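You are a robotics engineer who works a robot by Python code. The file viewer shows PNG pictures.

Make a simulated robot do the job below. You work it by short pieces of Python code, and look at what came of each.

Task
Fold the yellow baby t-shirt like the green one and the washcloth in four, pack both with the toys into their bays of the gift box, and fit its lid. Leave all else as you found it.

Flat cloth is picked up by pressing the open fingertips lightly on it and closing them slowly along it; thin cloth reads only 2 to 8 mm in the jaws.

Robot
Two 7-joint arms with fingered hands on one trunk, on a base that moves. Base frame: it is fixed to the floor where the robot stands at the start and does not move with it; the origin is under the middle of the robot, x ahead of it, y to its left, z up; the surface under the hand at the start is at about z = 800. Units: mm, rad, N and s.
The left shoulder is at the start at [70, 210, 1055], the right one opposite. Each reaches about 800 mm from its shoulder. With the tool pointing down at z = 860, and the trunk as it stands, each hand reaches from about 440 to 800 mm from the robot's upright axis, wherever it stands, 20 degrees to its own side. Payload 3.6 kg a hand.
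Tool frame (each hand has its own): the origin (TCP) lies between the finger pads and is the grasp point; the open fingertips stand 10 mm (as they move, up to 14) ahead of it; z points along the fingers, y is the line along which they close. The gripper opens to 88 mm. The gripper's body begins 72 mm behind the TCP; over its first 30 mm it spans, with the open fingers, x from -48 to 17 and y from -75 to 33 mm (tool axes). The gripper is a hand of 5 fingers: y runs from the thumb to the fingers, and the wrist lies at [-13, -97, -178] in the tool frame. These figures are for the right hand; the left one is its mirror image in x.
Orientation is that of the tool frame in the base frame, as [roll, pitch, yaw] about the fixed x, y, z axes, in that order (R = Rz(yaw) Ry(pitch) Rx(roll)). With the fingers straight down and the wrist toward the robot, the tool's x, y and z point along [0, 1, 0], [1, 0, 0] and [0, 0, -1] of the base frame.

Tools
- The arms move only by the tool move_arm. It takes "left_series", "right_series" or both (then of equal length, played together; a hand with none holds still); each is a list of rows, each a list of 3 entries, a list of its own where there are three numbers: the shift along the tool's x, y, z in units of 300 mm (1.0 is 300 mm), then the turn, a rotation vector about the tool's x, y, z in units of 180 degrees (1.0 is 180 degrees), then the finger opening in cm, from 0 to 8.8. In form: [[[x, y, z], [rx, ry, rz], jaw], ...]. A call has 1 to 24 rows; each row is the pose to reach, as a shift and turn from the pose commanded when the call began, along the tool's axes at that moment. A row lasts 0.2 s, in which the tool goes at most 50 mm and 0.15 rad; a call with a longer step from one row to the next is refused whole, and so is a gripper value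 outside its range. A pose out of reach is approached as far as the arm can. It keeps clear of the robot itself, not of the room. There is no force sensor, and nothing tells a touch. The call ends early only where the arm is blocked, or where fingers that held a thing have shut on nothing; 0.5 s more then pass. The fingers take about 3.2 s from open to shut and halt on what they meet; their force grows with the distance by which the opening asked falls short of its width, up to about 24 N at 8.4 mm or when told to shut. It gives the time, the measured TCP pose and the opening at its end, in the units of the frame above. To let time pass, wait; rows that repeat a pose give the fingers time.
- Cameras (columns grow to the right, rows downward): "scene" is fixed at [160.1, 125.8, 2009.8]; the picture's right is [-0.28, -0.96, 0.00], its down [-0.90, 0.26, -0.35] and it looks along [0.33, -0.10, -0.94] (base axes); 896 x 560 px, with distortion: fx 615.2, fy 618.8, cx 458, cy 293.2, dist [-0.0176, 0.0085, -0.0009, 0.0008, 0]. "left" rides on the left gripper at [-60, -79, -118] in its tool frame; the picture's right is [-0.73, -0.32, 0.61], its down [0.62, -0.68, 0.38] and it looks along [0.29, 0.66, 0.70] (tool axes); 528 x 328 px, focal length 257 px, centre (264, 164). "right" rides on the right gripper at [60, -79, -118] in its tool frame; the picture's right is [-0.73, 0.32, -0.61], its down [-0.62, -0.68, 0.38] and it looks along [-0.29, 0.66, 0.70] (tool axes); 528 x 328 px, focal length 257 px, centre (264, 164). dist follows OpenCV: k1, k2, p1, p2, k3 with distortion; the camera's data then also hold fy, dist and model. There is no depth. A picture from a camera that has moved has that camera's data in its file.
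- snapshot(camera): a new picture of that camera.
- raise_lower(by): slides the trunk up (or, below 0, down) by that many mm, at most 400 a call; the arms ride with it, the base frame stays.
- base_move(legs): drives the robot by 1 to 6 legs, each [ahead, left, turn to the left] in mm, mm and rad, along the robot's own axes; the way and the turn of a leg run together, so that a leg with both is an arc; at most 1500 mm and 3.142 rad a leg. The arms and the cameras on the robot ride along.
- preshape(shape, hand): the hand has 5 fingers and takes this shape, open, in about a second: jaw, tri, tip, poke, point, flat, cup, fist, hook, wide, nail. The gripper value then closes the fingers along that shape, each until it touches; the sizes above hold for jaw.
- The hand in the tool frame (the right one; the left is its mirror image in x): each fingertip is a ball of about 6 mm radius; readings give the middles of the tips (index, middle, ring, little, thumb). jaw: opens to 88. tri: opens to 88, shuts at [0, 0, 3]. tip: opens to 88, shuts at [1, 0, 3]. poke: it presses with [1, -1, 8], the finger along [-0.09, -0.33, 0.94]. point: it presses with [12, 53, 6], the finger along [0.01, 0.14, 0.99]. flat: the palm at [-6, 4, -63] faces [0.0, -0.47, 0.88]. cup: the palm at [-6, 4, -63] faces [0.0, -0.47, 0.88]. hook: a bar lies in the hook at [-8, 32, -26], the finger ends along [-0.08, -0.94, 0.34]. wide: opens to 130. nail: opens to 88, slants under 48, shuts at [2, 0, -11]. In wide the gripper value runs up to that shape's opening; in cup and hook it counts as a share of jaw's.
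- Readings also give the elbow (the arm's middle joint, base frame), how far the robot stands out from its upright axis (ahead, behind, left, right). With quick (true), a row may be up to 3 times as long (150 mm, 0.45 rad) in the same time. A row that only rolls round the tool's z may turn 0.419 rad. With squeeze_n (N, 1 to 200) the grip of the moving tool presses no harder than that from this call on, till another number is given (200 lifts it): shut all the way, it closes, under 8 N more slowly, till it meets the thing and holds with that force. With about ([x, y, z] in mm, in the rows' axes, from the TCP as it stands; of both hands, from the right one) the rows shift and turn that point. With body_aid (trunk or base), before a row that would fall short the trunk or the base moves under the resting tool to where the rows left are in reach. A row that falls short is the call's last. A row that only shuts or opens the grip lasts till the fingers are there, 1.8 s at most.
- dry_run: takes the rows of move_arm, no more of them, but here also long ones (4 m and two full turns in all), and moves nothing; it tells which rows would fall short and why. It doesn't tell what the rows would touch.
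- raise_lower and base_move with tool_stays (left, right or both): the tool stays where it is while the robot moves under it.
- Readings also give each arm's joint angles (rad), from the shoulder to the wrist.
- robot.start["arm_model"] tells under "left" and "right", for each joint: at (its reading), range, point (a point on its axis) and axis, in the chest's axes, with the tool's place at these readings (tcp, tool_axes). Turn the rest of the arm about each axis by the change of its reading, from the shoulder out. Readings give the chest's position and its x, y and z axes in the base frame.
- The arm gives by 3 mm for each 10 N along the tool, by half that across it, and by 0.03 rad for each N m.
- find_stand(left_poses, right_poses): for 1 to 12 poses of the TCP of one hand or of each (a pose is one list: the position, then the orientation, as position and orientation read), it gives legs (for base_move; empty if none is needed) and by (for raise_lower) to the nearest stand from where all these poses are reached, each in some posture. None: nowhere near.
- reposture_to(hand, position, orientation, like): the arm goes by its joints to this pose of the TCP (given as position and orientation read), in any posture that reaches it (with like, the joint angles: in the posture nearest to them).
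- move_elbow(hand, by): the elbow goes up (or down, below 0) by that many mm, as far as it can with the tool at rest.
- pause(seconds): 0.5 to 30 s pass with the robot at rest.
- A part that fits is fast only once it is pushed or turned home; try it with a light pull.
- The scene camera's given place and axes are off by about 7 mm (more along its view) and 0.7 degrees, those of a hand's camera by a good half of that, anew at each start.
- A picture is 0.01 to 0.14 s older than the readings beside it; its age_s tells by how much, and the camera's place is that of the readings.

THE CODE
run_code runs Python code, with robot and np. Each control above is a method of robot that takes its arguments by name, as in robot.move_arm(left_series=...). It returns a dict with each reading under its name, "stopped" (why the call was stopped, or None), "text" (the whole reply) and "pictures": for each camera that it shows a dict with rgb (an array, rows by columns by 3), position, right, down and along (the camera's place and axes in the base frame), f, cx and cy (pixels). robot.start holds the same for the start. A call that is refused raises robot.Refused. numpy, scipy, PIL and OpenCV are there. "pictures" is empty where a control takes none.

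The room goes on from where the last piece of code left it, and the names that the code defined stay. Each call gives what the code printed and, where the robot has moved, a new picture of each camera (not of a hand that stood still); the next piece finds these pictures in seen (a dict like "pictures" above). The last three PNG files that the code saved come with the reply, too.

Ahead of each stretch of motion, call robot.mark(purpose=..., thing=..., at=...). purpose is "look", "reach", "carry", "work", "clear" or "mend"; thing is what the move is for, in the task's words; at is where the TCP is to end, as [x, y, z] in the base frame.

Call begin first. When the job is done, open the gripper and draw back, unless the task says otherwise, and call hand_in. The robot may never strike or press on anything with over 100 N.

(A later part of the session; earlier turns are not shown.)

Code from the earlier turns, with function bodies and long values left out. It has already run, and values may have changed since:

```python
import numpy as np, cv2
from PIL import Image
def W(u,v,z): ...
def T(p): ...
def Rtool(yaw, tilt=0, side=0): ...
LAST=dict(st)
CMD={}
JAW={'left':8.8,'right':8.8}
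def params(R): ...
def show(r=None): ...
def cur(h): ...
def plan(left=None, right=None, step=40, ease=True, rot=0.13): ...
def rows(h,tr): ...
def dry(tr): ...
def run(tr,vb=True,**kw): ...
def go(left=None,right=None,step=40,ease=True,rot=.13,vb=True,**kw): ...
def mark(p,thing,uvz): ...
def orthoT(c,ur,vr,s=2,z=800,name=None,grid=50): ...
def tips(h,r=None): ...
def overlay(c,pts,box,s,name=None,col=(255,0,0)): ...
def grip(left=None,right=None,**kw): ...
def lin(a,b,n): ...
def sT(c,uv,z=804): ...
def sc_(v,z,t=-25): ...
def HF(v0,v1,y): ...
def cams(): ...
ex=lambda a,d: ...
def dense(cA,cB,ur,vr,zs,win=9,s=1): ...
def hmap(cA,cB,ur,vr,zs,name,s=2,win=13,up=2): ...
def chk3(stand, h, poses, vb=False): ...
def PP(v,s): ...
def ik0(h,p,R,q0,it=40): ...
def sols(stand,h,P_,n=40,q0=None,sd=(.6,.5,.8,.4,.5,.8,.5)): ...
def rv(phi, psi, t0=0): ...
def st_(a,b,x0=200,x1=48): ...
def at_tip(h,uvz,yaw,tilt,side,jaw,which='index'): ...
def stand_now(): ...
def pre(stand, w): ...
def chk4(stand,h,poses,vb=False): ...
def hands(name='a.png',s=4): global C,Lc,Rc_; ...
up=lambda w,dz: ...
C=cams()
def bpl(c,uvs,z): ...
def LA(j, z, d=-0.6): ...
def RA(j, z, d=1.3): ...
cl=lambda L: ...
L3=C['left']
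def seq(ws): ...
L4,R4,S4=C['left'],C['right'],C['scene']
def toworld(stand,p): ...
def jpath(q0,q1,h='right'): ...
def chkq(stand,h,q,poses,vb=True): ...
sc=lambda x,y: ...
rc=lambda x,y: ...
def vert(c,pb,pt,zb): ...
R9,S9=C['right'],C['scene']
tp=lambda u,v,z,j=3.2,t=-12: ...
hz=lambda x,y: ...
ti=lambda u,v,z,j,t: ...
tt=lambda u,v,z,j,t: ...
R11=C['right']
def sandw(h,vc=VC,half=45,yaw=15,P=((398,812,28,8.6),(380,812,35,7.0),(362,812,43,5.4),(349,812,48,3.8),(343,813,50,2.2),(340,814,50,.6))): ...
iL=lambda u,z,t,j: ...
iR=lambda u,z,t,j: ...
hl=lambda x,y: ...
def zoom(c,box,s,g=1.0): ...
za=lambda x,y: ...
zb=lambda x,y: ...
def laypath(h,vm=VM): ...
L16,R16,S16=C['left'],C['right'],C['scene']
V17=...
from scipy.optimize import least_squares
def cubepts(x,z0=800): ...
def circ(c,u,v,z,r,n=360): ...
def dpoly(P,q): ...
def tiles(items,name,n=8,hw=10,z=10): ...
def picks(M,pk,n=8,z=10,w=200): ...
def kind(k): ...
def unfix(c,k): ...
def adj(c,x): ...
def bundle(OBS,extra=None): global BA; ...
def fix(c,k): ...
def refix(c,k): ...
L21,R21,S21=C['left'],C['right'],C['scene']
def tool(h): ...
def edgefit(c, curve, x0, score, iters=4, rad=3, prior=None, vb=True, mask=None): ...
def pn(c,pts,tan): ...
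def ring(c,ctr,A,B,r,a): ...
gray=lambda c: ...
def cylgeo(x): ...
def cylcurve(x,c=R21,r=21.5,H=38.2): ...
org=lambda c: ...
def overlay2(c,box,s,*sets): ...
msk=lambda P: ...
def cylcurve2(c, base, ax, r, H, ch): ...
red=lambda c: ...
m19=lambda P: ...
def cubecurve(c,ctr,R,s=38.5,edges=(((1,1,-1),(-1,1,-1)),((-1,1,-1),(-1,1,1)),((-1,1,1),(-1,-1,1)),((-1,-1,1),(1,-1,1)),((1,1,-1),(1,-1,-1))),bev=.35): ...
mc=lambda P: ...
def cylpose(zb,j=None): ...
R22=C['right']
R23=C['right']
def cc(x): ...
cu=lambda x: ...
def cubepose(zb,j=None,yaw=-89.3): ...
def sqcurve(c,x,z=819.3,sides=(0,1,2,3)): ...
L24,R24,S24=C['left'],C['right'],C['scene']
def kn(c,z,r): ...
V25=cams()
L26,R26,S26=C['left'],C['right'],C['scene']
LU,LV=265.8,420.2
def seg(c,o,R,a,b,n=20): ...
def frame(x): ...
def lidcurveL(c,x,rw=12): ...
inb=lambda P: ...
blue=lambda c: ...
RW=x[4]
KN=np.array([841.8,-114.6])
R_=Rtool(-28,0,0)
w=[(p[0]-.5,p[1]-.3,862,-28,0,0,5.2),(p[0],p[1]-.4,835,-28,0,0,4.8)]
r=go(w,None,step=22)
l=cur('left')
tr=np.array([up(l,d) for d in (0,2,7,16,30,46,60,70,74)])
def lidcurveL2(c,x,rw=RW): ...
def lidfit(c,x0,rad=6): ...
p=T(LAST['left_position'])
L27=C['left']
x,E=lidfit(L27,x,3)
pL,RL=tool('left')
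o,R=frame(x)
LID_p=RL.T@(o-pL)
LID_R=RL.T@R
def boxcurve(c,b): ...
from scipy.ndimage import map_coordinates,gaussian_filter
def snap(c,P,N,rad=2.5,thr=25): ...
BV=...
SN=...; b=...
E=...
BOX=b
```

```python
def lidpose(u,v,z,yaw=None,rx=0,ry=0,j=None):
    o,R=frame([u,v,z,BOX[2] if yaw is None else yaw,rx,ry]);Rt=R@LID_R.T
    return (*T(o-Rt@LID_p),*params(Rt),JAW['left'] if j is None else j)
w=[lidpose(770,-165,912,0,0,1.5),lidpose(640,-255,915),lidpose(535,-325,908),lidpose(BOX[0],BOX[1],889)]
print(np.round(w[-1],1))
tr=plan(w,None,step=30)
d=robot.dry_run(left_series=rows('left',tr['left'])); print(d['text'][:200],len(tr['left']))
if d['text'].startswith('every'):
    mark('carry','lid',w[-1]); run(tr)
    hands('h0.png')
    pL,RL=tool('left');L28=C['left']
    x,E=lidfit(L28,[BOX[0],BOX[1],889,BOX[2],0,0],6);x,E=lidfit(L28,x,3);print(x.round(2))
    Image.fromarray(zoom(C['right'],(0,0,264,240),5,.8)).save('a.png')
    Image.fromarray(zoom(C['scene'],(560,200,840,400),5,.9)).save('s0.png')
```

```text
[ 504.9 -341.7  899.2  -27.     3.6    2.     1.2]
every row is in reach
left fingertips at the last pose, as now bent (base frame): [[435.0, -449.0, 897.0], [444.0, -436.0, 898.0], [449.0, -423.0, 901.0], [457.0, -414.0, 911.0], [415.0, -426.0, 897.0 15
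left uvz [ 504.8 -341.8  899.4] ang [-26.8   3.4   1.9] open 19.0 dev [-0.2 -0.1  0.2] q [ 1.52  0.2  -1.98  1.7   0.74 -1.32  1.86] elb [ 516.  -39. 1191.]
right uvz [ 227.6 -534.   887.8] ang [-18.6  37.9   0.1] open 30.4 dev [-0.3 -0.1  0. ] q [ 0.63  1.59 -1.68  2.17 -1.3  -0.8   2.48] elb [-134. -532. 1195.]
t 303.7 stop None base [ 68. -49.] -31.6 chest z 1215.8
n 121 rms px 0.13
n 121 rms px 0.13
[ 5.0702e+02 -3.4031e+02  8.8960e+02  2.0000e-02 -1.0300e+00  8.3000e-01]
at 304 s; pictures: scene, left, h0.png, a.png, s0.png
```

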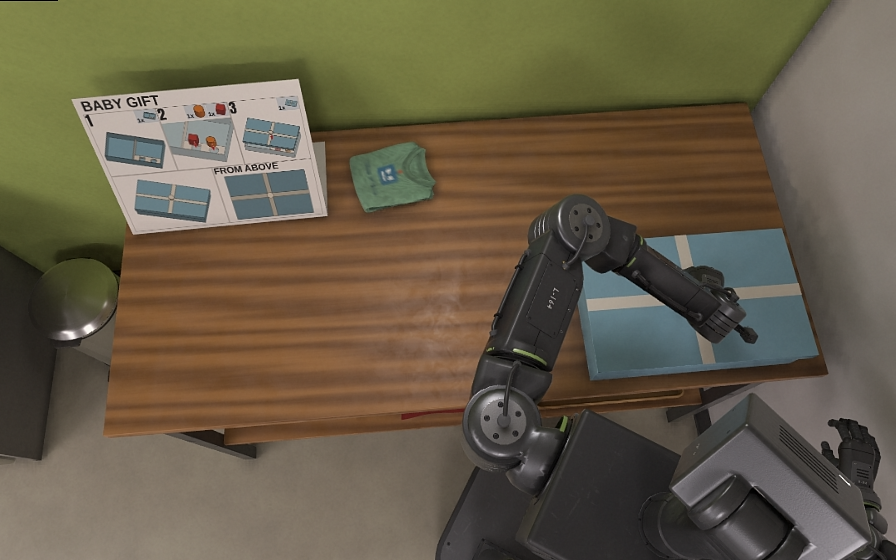

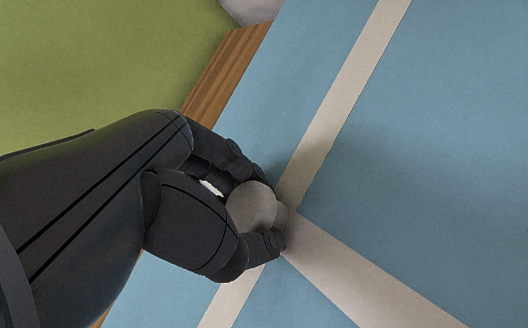

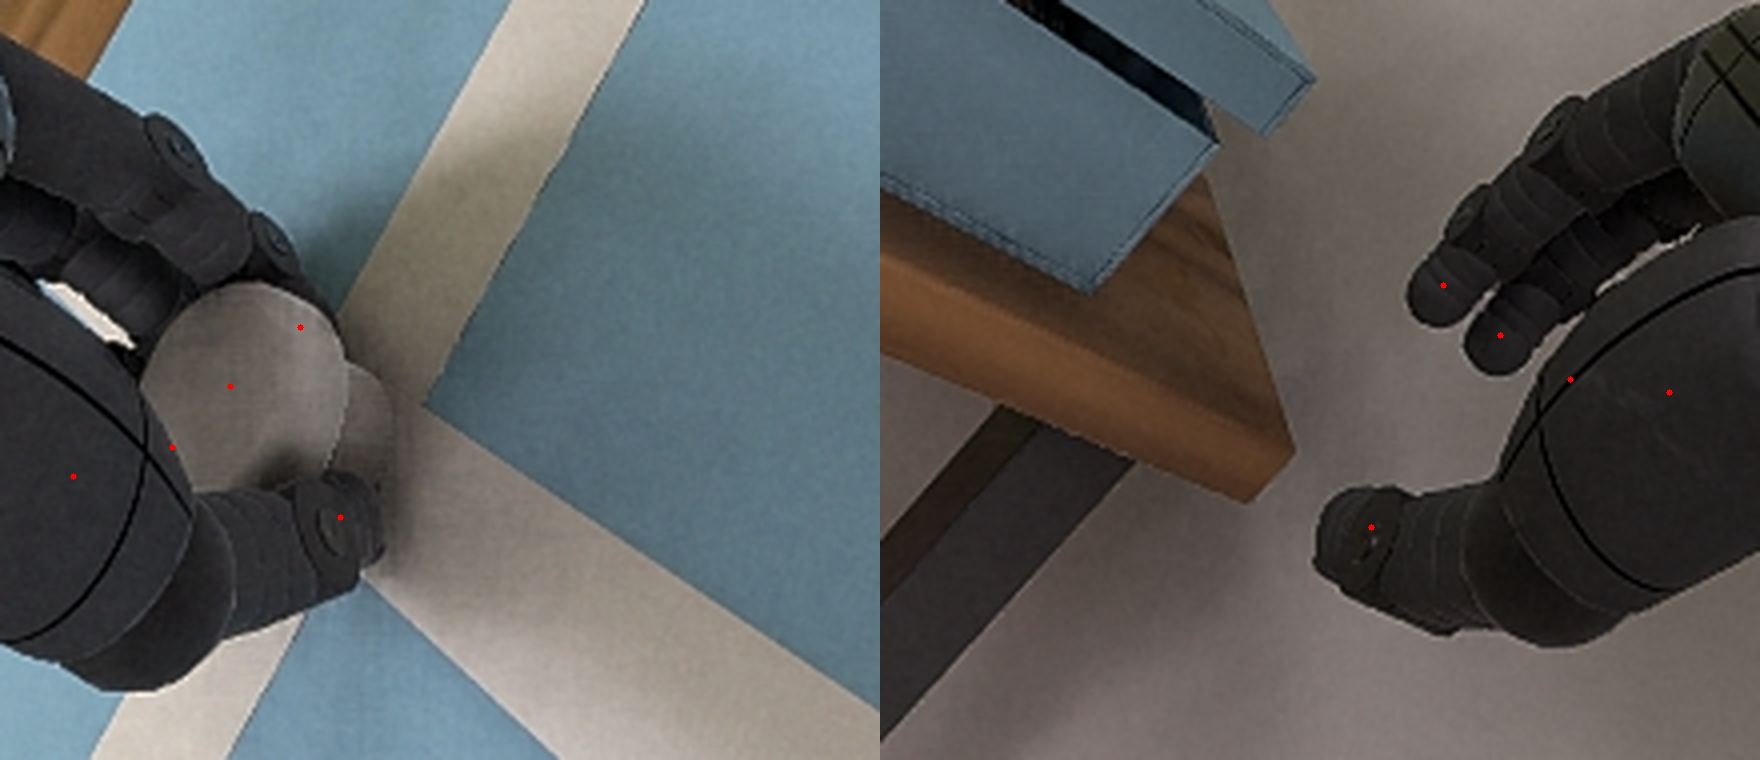

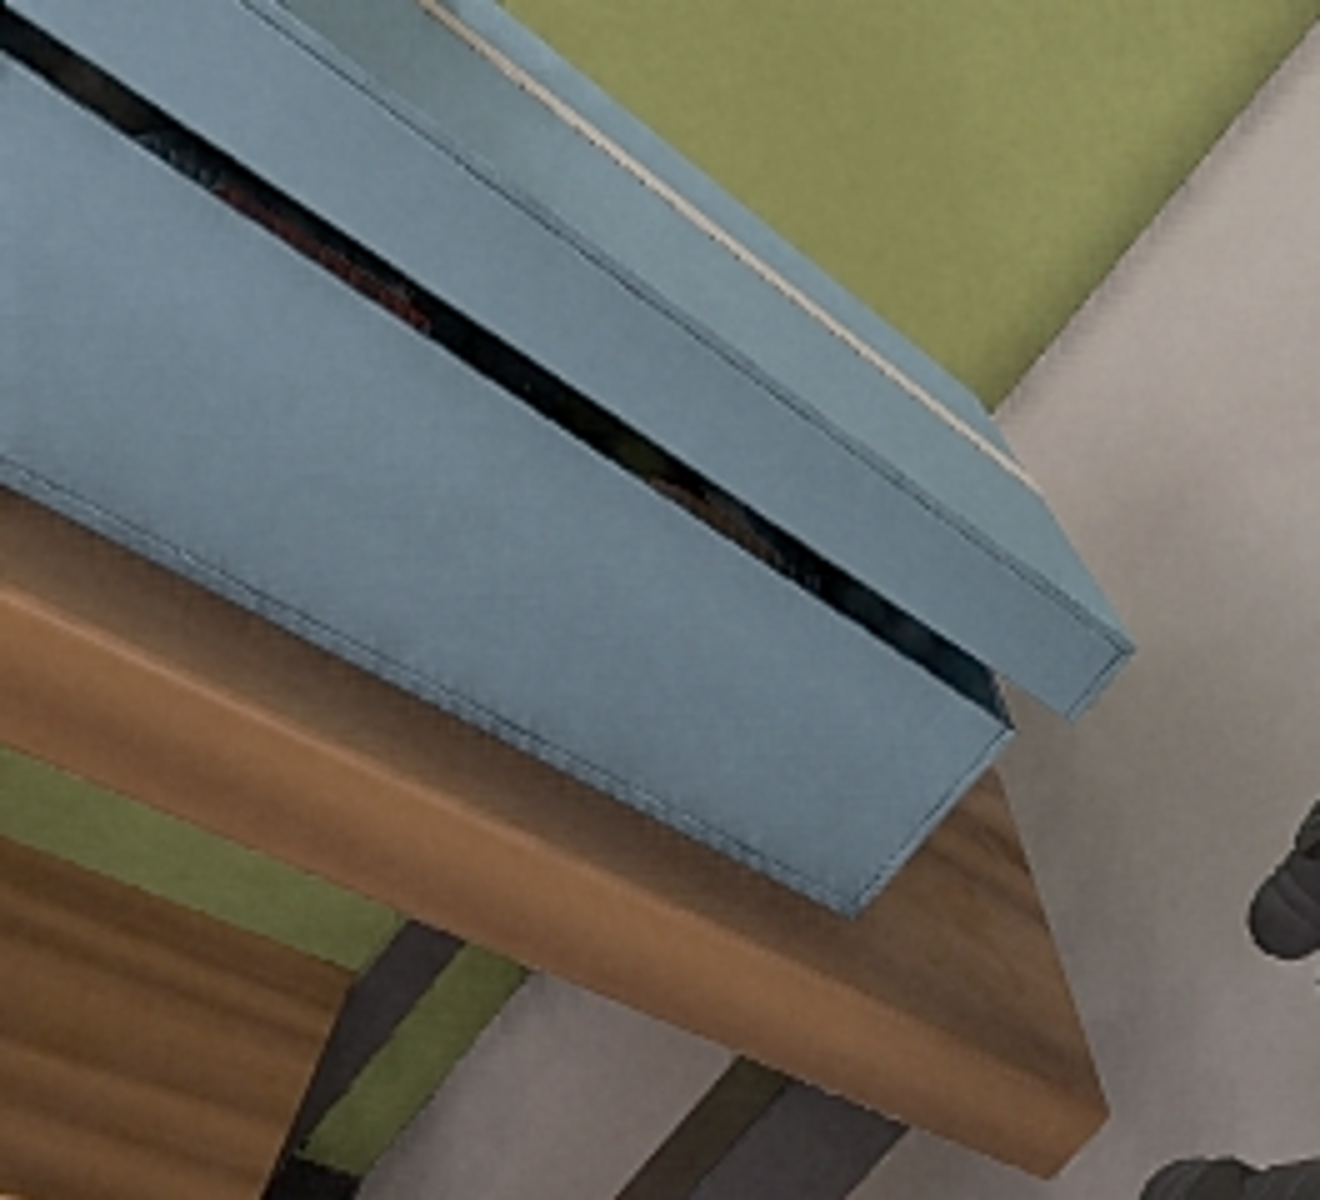

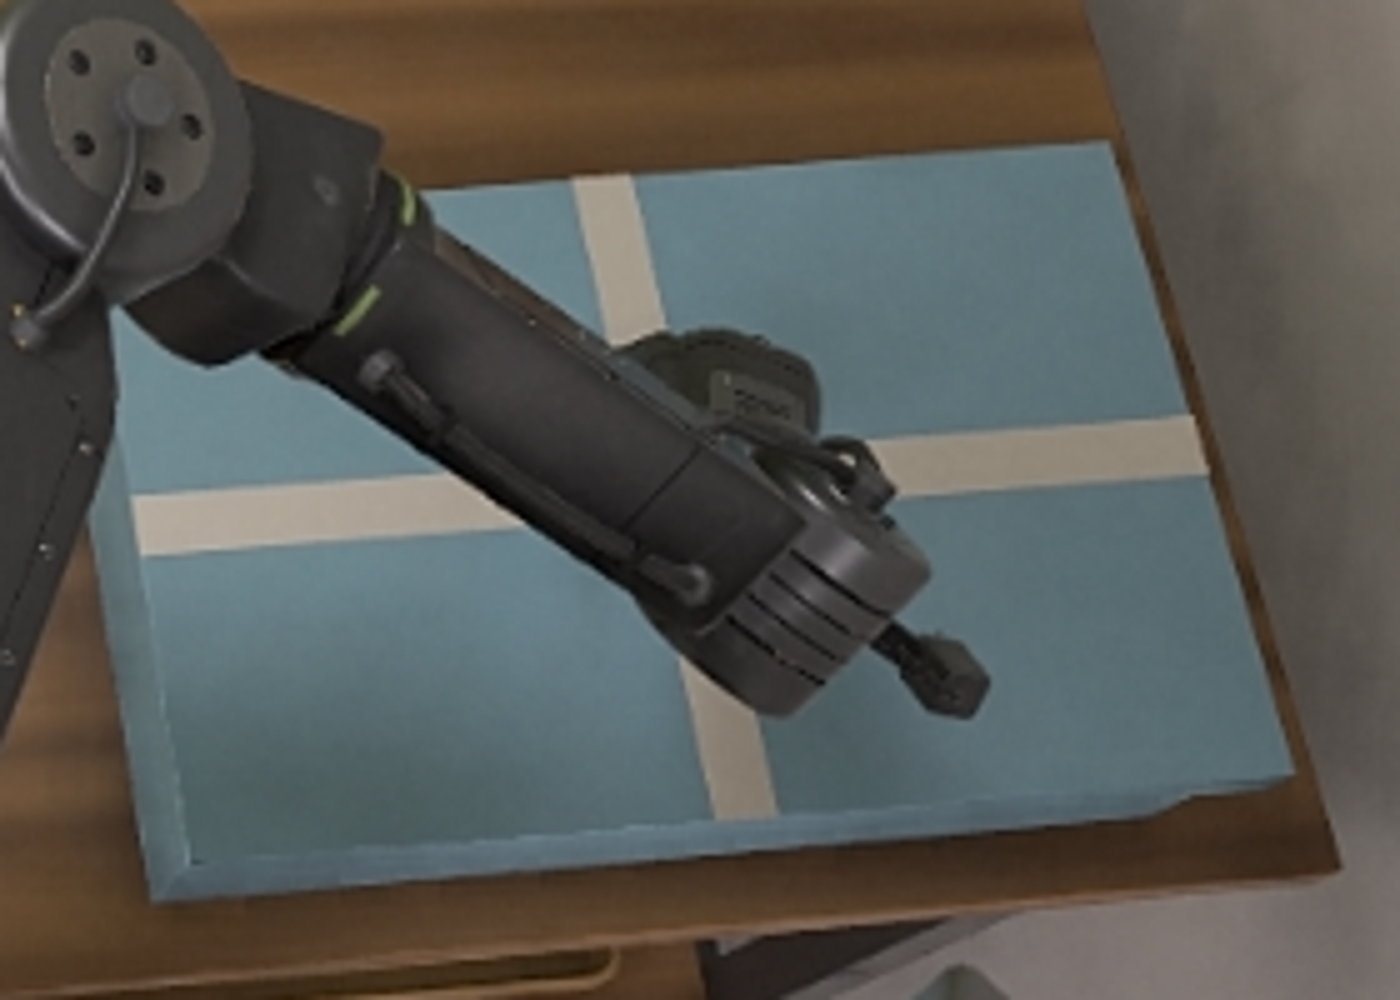

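```python
LH=23.0
def lidcurveS(c,x,rw=RW):
    o,R=frame(x);a,b=LU/2,LV/2
    S_=[((a,-b+5,0),(a,60,0)),((a-5,-b,0),(-a+5,-b,0)),((rw,-b+5,0),(rw,-90,0)),((-rw,-b+5,0),(-rw,-105,0)),((rw,b-5,0),(rw,95,0)),((-rw,b-5,0),(-rw,80,0)),((a-5,rw,0),(75,rw,0)),((a-5,-rw,0),(75,-rw,0)),((-a+5,rw,0),(-90,rw,0)),((-a+5,-rw,0),(-100,-rw,0))]
    out=[seg(c,o,R,*s) for s in S_];return np.vstack([p for p,n in out]),np.vstack([n for p,n in out])
def lidcurveR(c,x):
    o,R=frame(x);a,b=LU/2,LV/2
    S_=[((-a,-b+25,-LH),(-a,10,-LH)),((-a,-b,-LH+2),(-a,-b,-2)),((-a+5,-b,0),(a-10,-b,0)),((a,-b+10,0),(a,40,0))]
    out=[seg(c,o,R,*s) for s in S_];return np.vstack([p for p,n in out]),np.vstack([n for p,n in out])
def jointlid(C,x0,vb=True):
    x=np.array(x0,float)
    parts=[(C['left'],lidcurveL2,blue,.35),(C['scene'],lidcurveS,blue,.3),(C['right'],lidcurveR,blue,.4)]
    for it in range(3):
        SN=[]
        for c,f,ch,sg in parts:
            P,N=f(c,x);im=gaussian_filter(ch(c),.5);t=np.arange(-2.5,2.51,.1);Q=P[:,None]+N[:,None]*t[None,:,None]
            val=map_coordinates(im,[Q[...,1],Q[...,0]],order=3,mode='nearest');g=np.abs(np.gradient(val,axis=1));k=g.argmax(1);h,w=im.shape
            ok=(k>0)&(k<len(t)-1)&(np.abs(val[:,0]-val[:,-1])>12)&(P[:,0]>3)&(P[:,0]<w-4)&(P[:,1]>3)&(P[:,1]<h-4);SN.append((Q[np.arange(len(P)),k],N,ok))
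        res=lambda y,sel:np.concatenate([((f(c,y)[0]-E)*N).sum(1)[ok]/sg for i,((c,f,ch,sg),(E,N,ok)) in enumerate(zip(parts,SN)) if i in sel])
        x=least_squares(lambda y:res(y,(0,1,2)),x,loss='soft_l1').x
    if vb:
        print('all',np.round(x,2).tolist())
        for sel in((0,),(1,2)): print(sel,np.round(least_squares(lambda y:res(y,sel),x,loss='soft_l1').x,2).tolist())
        for (c,f,ch,sg),(E,N,ok) in zip(parts,SN):
            e=((f(c,x)[0]-E)*N).sum(1);print([round(float(np.median(e[i:i+20][ok[i:i+20]])),2) if ok[i:i+20].sum()>3 else '-' for i in range(0,len(e),20)])
    return x
xl=jointlid(C,x)
Image.fromarray(overlay2(C['right'],(0,0,264,240),5,lidcurveR(C['right'],xl)[0],boxcurve(C['right'],BOX)[0])).save('a.png')
```

```text
all [505.76, -340.6, 890.93, 0.09, -0.6, 0.81]
(0,) [506.98, -340.31, 889.65, 0.02, -1.04, 0.85]
(1, 2) [505.82, -341.52, 890.38, 0.09, -0.33, 0.62]
[-0.0, -0.8, -0.7, 0.1, -0.6, 0.1, 0.4]
[0.3, 0.0, 0.2, 0.1, -0.0, -0.0, 0.5, 0.6, -0.3, -0.4]
[2.1, 0.5, 0.8, 0.7]
at 304 s; pictures: a.png
```

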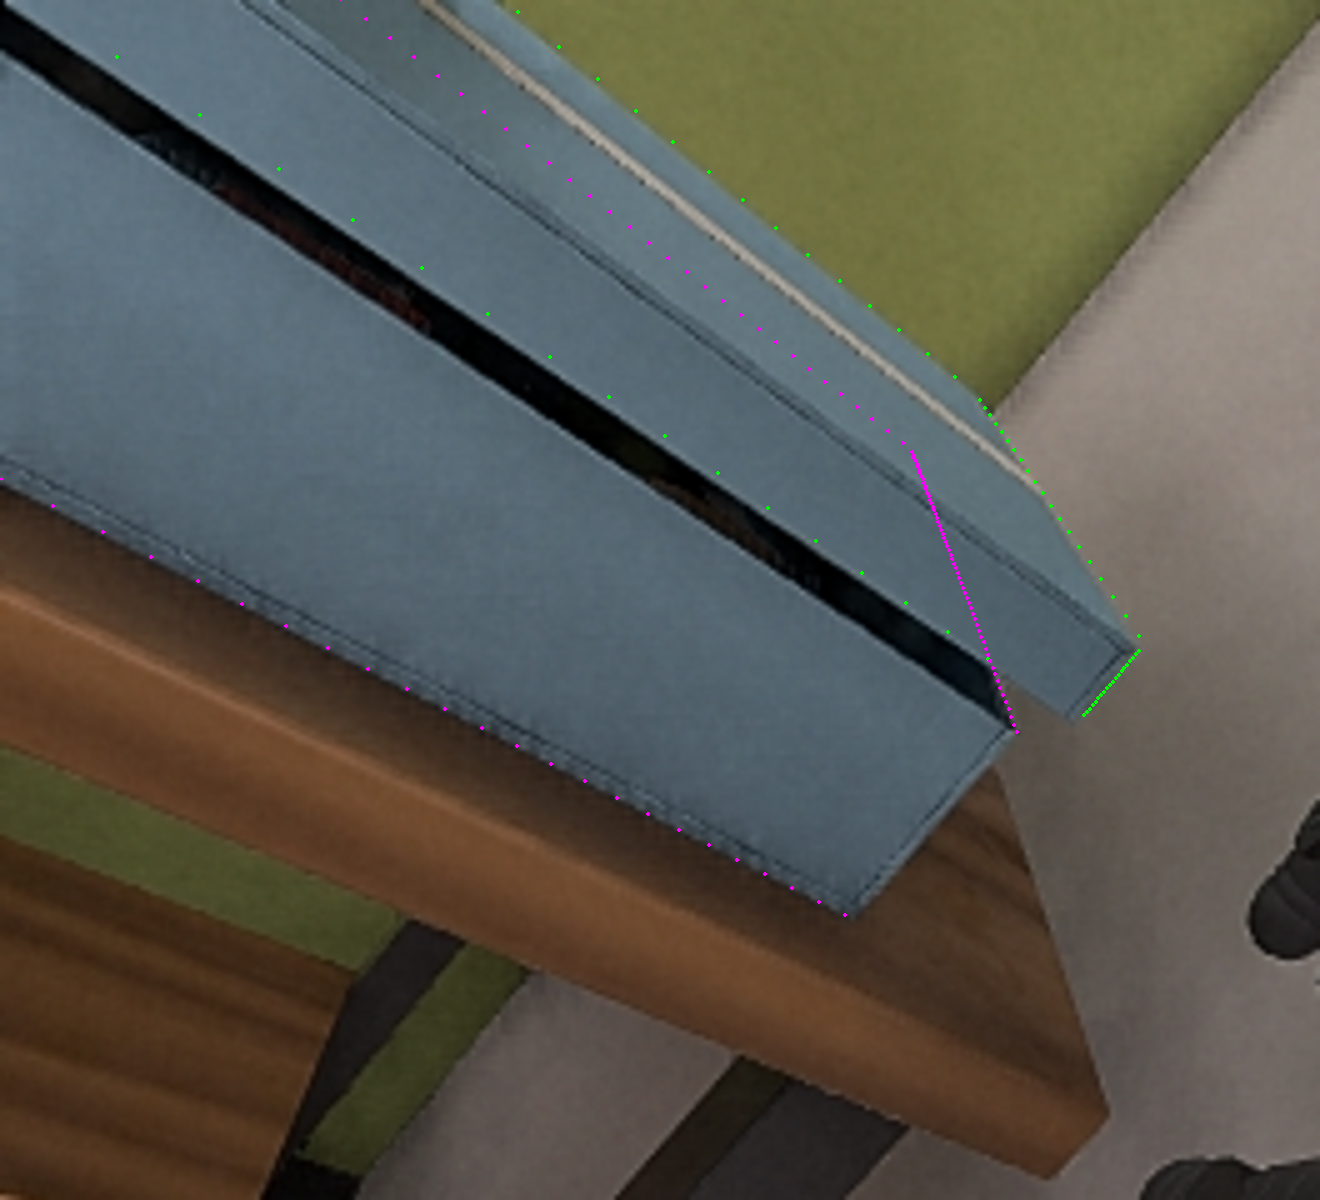

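```python
def lidcurveR1(c,x):
    o,R=frame(x);a,b=LU/2,LV/2
    out=[seg(c,o,R,*s) for s in (((-a,-b+25,-LH),(-a,-120,-LH)),((-a,-120,-LH),(-a,20,-LH)))];return np.vstack([p for p,n in out]),np.vstack([n for p,n in out])
def lidcurveR2(c,x):
    P,N=lidcurveR(c,x);return P[20:],N[20:]
def snap2(c,P,N,ch,rad=2.5,thr=12,sign=0):
    im=gaussian_filter(ch(c),.5);t=np.arange(-rad,rad+.01,.1);Q=P[:,None]+N[:,None]*t[None,:,None]
    val=map_coordinates(im,[Q[...,1],Q[...,0]],order=3,mode='nearest');g=np.gradient(val,axis=1);g=np.abs(g) if sign==0 else sign*g;k=g.argmax(1);h,w=im.shape
    return Q[np.arange(len(P)),k],N,(k>0)&(k<len(t)-1)&(g.max(1)>thr/25)&(P[:,0]>3)&(P[:,0]<w-4)&(P[:,1]>3)&(P[:,1]<h-4)
def jointlid(C,x0,vb=True,gap=True):
    x=np.array(x0,float)
    parts=[(C['left'],lidcurveL2,blue,.7,2.5,0),(C['scene'],lidcurveS,blue,.3,2.5,0),(C['right'],lidcurveR2,blue,.4,2.5,0)]
    if gap:
        N=lidcurveR1(C['right'],x)[1]; parts.append((C['right'],lidcurveR1,gray,.4,5,-int(np.sign(N[0,1]))))
    for it in range(3):
        SN=[snap2(c,*f(c,x),ch,rad,12,s) for c,f,ch,sg,rad,s in parts]
        res=lambda y,sel:np.concatenate([((p[1](p[0],y)[0]-E)*N).sum(1)[ok]/p[3] for i,(p,(E,N,ok)) in enumerate(zip(parts,SN)) if i in sel])
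        x=least_squares(lambda y:res(y,(0,1,2,3)),x,loss='soft_l1').x
    if vb:
        print('all',np.round(x,2).tolist())
        for sel in((0,),(1,2,3)): print(sel,np.round(least_squares(lambda y:res(y,sel),x,loss='soft_l1').x,2).tolist())
        for p,(E,N,ok) in zip(parts,SN):
            e=((p[1](p[0],x)[0]-E)*N).sum(1);print([round(float(np.median(e[i:i+20][ok[i:i+20]])),2) if ok[i:i+20].sum()>3 else '-' for i in range(0,len(e),20)])
    return x
xl=jointlid(C,xl)
# same scene fit on the lid while it lay on the table, as a check of the model
xs0,_=edgefit(S24,lambda y:lidcurveS(S24,[*y[:2],823,y[2],0,0]),[841.8,-114.6,0],blue(S24),rad=2);print('scene, on table',xs0.round(2))
Image.fromarray(overlay2(C['right'],(0,0,264,240),5,lidcurveR(C['right'],xl)[0],boxcurve(C['right'],BOX)[0])).save('a.png')
```

```text
all [505.61, -340.76, 891.0, 0.12, -0.3, 0.41]
(0,) [506.95, -340.3, 889.69, 0.04, -1.02, 0.85]
(1, 2, 3) [506.18, -341.91, 889.32, 0.03, -0.61, 0.62]
[0.4, -1.3, -1.4, -0.35, -1.11, 0.11, 0.71]
[0.3, 0.2, 0.0, -0.1, -0.0, -0.0, 0.3, 0.4, -0.35, -0.4]
[0.6, -0.0, 0.9]
[0.09, 1.4]
n 198 rms px 0.15
scene, on table [ 8.4130e+02 -1.1527e+02 -1.5000e-01]
at 304 s; pictures: a.png
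```

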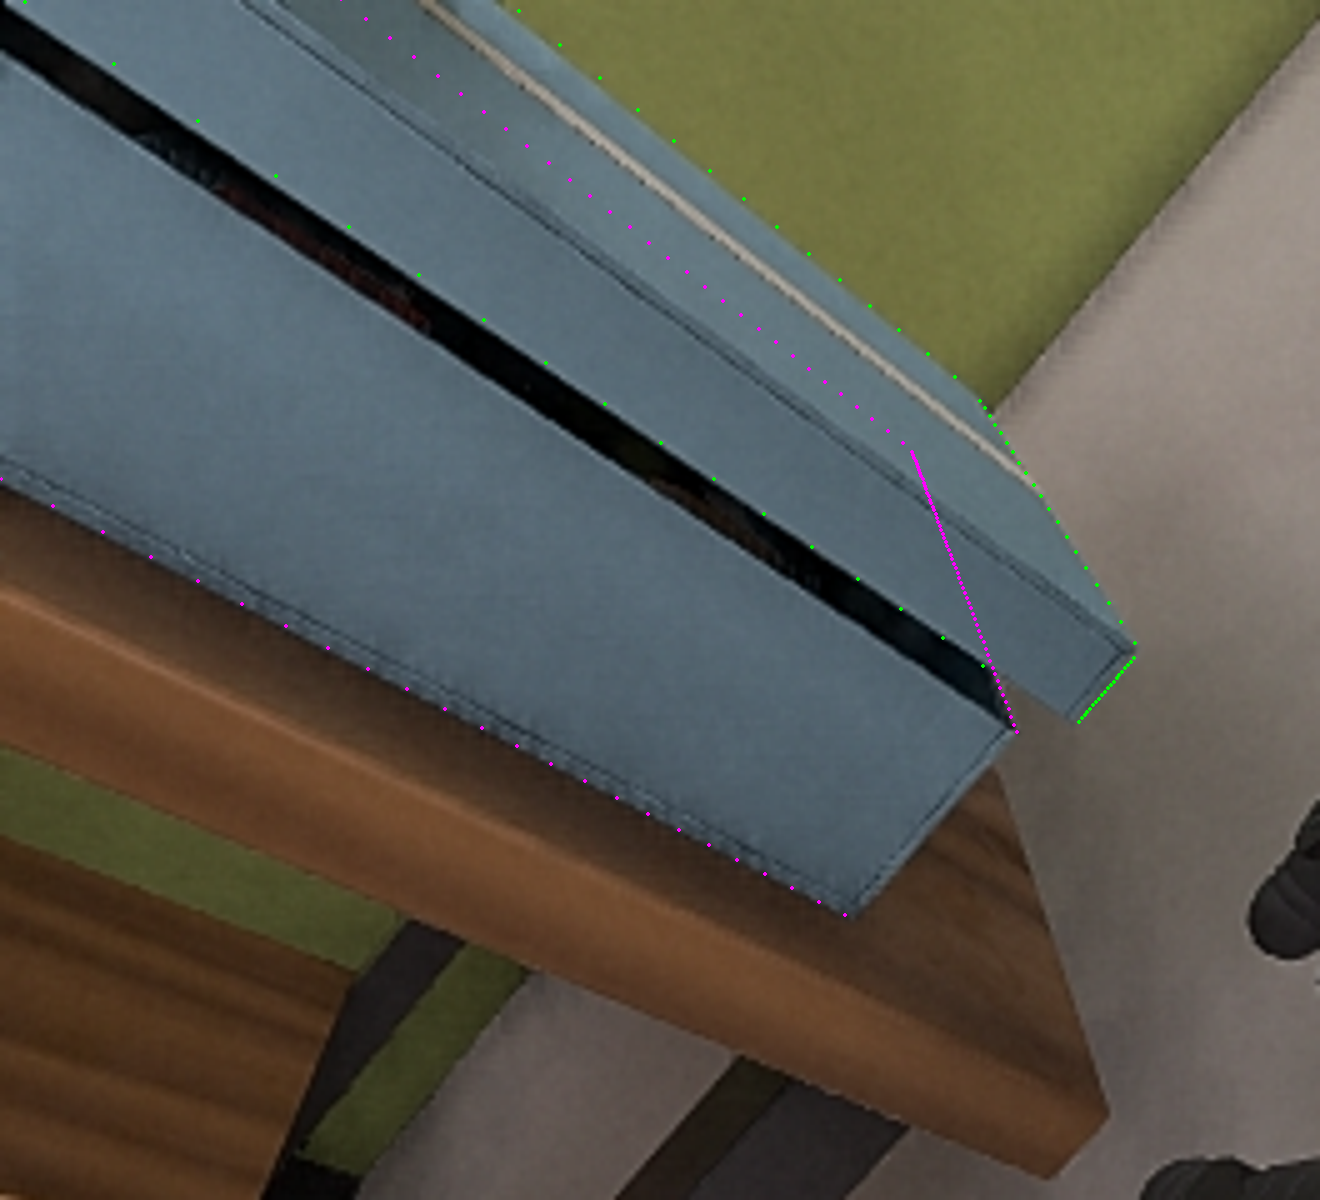

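```python
def setlid(x):
    global LID_p,LID_R
    # lid relative to the COMMANDED tool pose, so that the arm's own small error is taken out too
    pL,RL=CMD['left'];o,R=frame(x);LID_p=RL.T@(o-pL);LID_R=RL.T@R
setlid([506.5,-341.2,889.5,.04,-.75,.7])
tr=np.array([lidpose(507.2,-340.6,888,.35,-.25,.25),lidpose(BOX[0],BOX[1],885.5),lidpose(BOX[0],BOX[1],884)])
mark('carry','lid',tr[-1]); run({'left':tr})
hands('h0.png')
x0,_=lidfit(C['left'],[BOX[0],BOX[1],884,BOX[2],0,0],4)
xl=jointlid(C,x0,gap=False)
Image.fromarray(overlay2(C['right'],(0,0,264,240),5,lidcurveR(C['right'],xl)[0])).save('a.png')
```

```text
left uvz [ 505.5 -341.2  894. ] ang [-26.4   3.9   2.9] open 18.9 dev [-0.4 -0.2  0.3] q [ 1.52  0.18 -1.99  1.68  0.72 -1.34  1.86] elb [ 515.  -42. 1187.]
right uvz [ 227.5 -534.1  887.8] ang [-18.6  37.9   0.1] open 30.4 dev [-0.4 -0.1  0. ] q [ 0.63  1.59 -1.68  2.17 -1.3  -0.8   2.48] elb [-134. -532. 1195.]
t 304.7 stop None base [ 68. -49.] -31.6 chest z 1215.8
n 122 rms px 0.15
all [506.23, -340.08, 885.74, 0.97, 0.12, -0.26]
(0,) [507.68, -339.6, 884.13, 0.94, -0.46, -0.27]
(1, 2, 3) [506.43, -340.66, 885.16, 0.97, 0.26, -0.41]
[-0.2, -0.99, -1.09, 0.1, -0.9, 0.41, 0.81]
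[0.2, 0.0, 0.01, 0.01, -0.05, 0.0, 0.3, 0.4, -0.1, -0.2]
[0.4, 0.74, 0.6]
at 305 s; pictures: scene, left, h0.png, a.png
```

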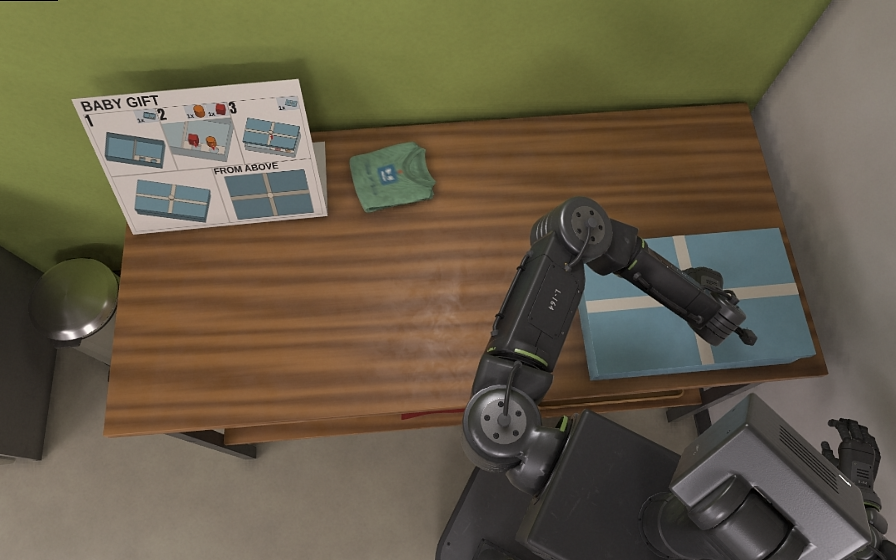

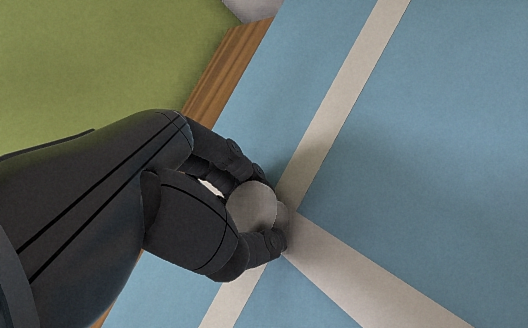

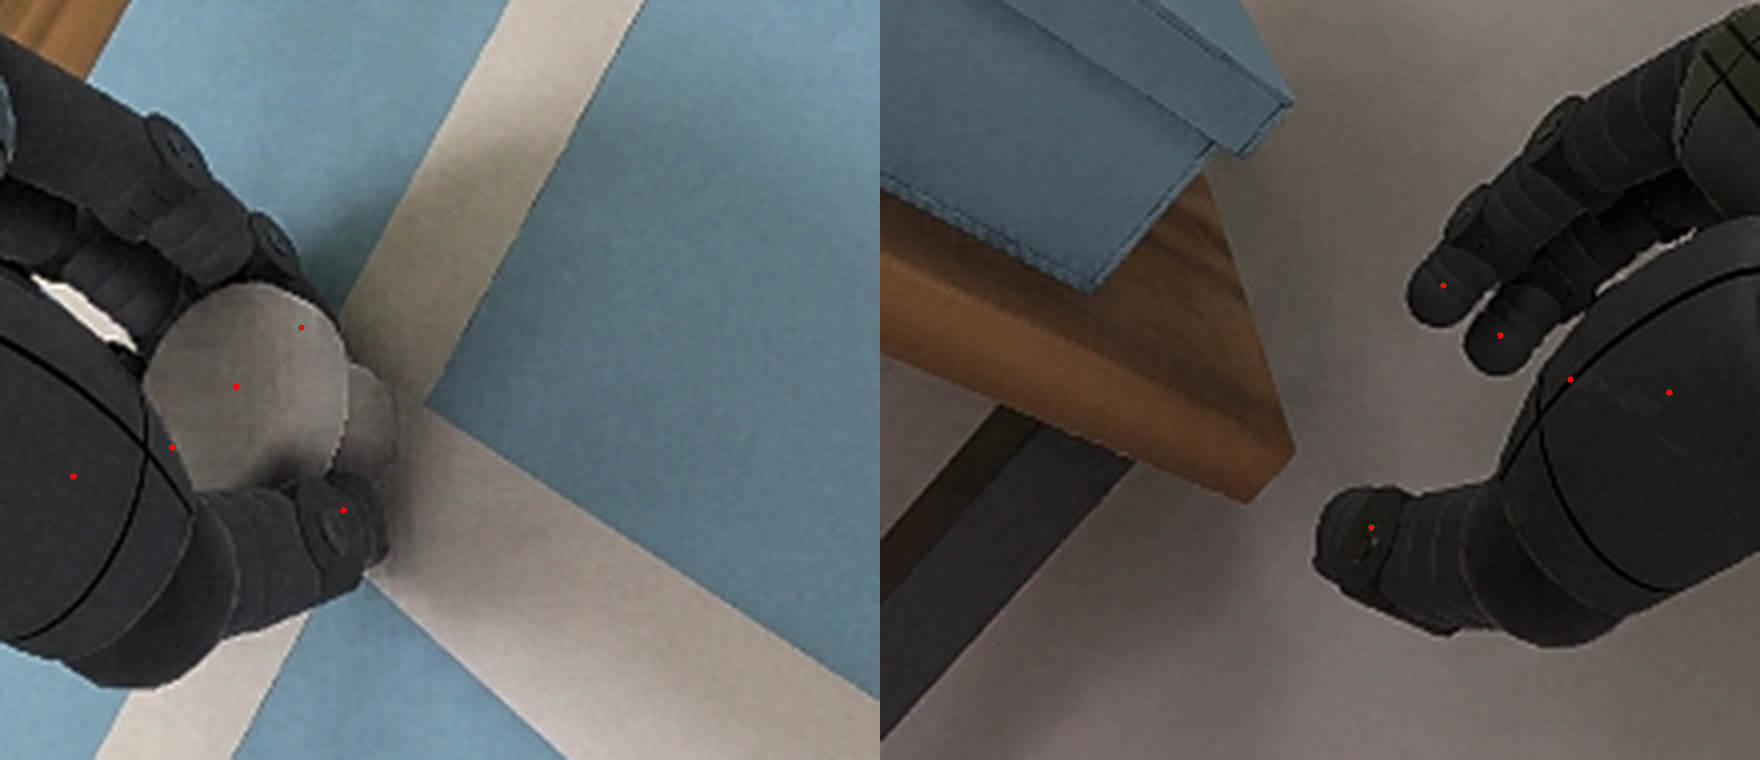

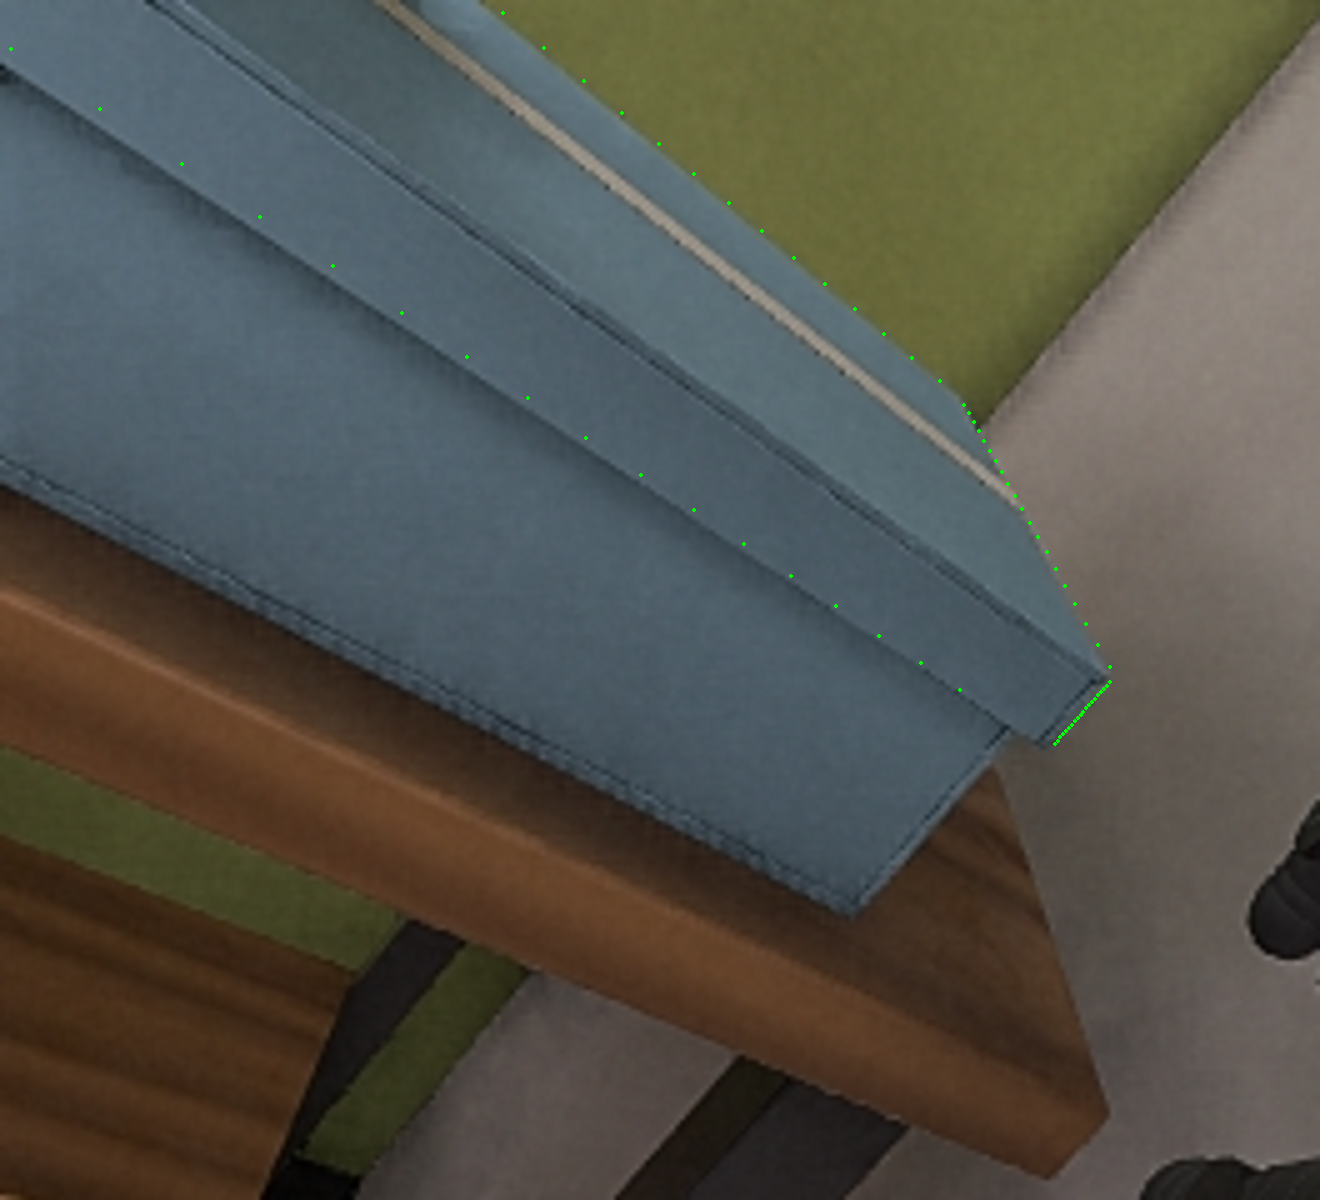

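```python
import inspect
show()
hands('h0.png')
```

```text
left uvz [ 505.5 -341.2  894. ] ang [-26.4   3.9   2.9] open 18.9 dev [-0.4 -0.2  0.3] q [ 1.52  0.18 -1.99  1.68  0.72 -1.34  1.86] elb [ 515.  -42. 1187.]
right uvz [ 227.5 -534.1  887.8] ang [-18.6  37.9   0.1] open 30.4 dev [-0.4 -0.1  0. ] q [ 0.63  1.59 -1.68  2.17 -1.3  -0.8   2.48] elb [-134. -532. 1195.]
t 304.7 stop None base [ 68. -49.] -31.6 chest z 1215.8
at 305 s; pictures: h0.png
```

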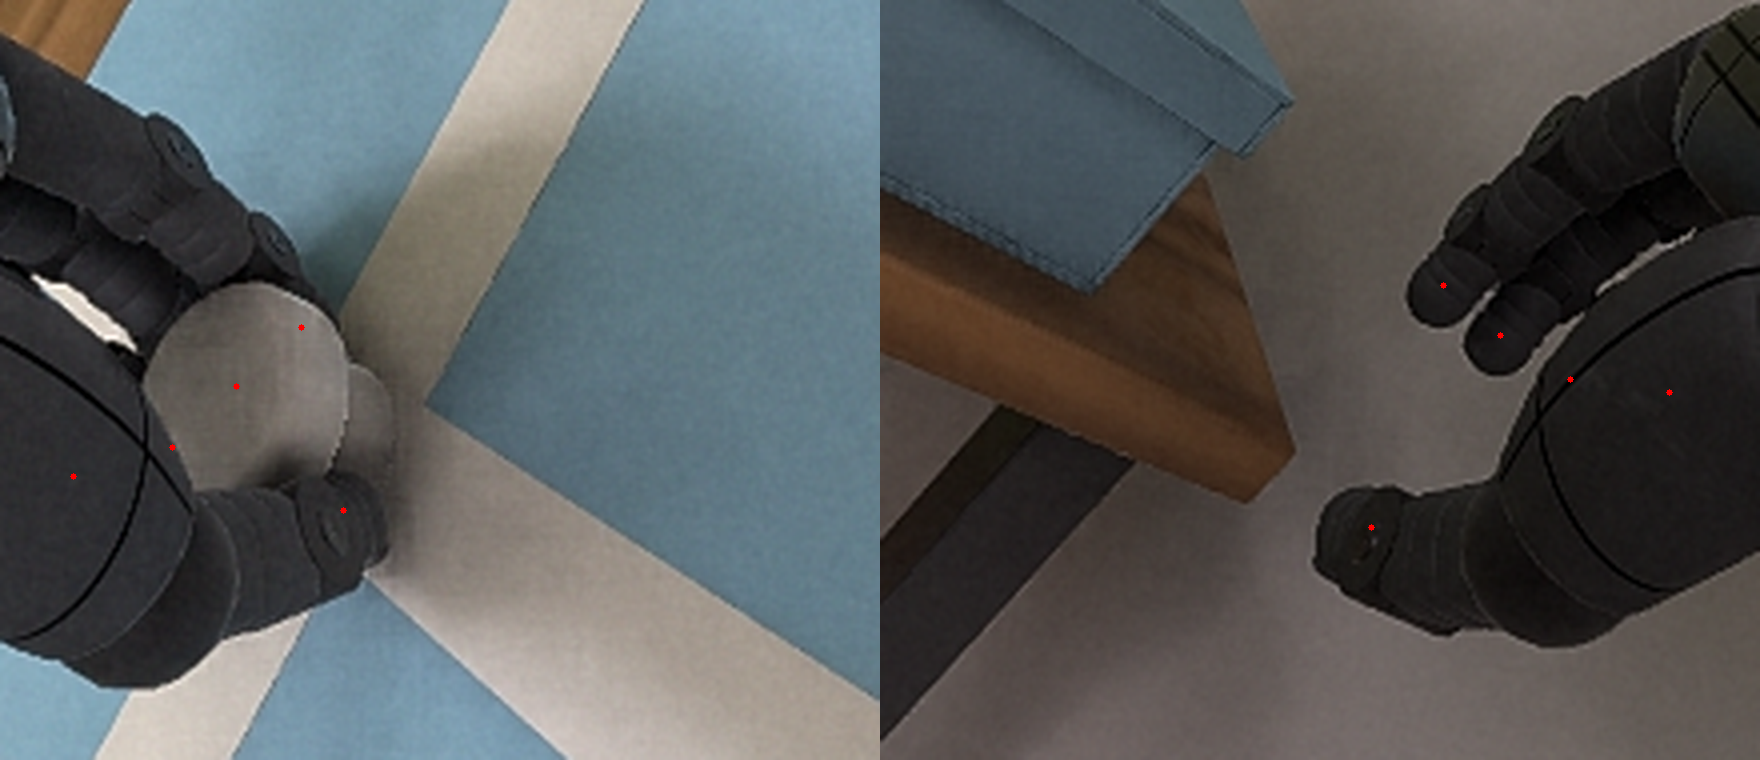

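```python
x=jointlid(C,[507.0,-340.2,884.6,.96,-.1,-.35],gap=False)
print(BOX)
setlid([507.0,-340.2,884.6,.96,-.1,-.35])
print(np.round(cur('left'),2))
for z in (884.6,882,878,872,866,862): print(np.round(lidpose(BOX[0],BOX[1],z),2))
from PIL import Image
Image.fromarray(C['scene']['rgb']).resize((1792,1120),Image.LANCZOS).save('s.png')
```

```text
all [506.22, -340.09, 885.74, 0.96, 0.11, -0.26]
(0,) [507.67, -339.62, 884.13, 0.93, -0.46, -0.27]
(1, 2, 3) [506.4, -340.64, 885.19, 0.97, 0.25, -0.41]
[-0.1, -0.7, -1.0, 0.1, -0.8, 0.4, 0.71]
[0.2, 0.0, 0.0, -0.0, -0.1, 0.0, 0.3, 0.4, -0.1, -0.2]
[0.4, 0.7, 0.5]
[ 5.07485012e+02 -3.40377087e+02  4.92214807e-01  2.57199211e+02
  4.10857625e+02  8.58825788e+02]
[ 505.81 -341.01  893.67  -26.57    3.87    2.97    1.25]
[ 506.34 -341.19  893.68  -27.03    3.51    2.9     1.25]
[ 506.34 -341.19  891.08  -27.03    3.51    2.9     1.25]
[ 506.34 -341.19  887.08  -27.03    3.51    2.9     1.25]
[ 506.34 -341.19  881.08  -27.03    3.51    2.9     1.25]
[ 506.34 -341.19  875.08  -27.03    3.51    2.9     1.25]
[ 506.34 -341.19  871.08  -27.03    3.51    2.9     1.25]
at 305 s; pictures: s.png
```

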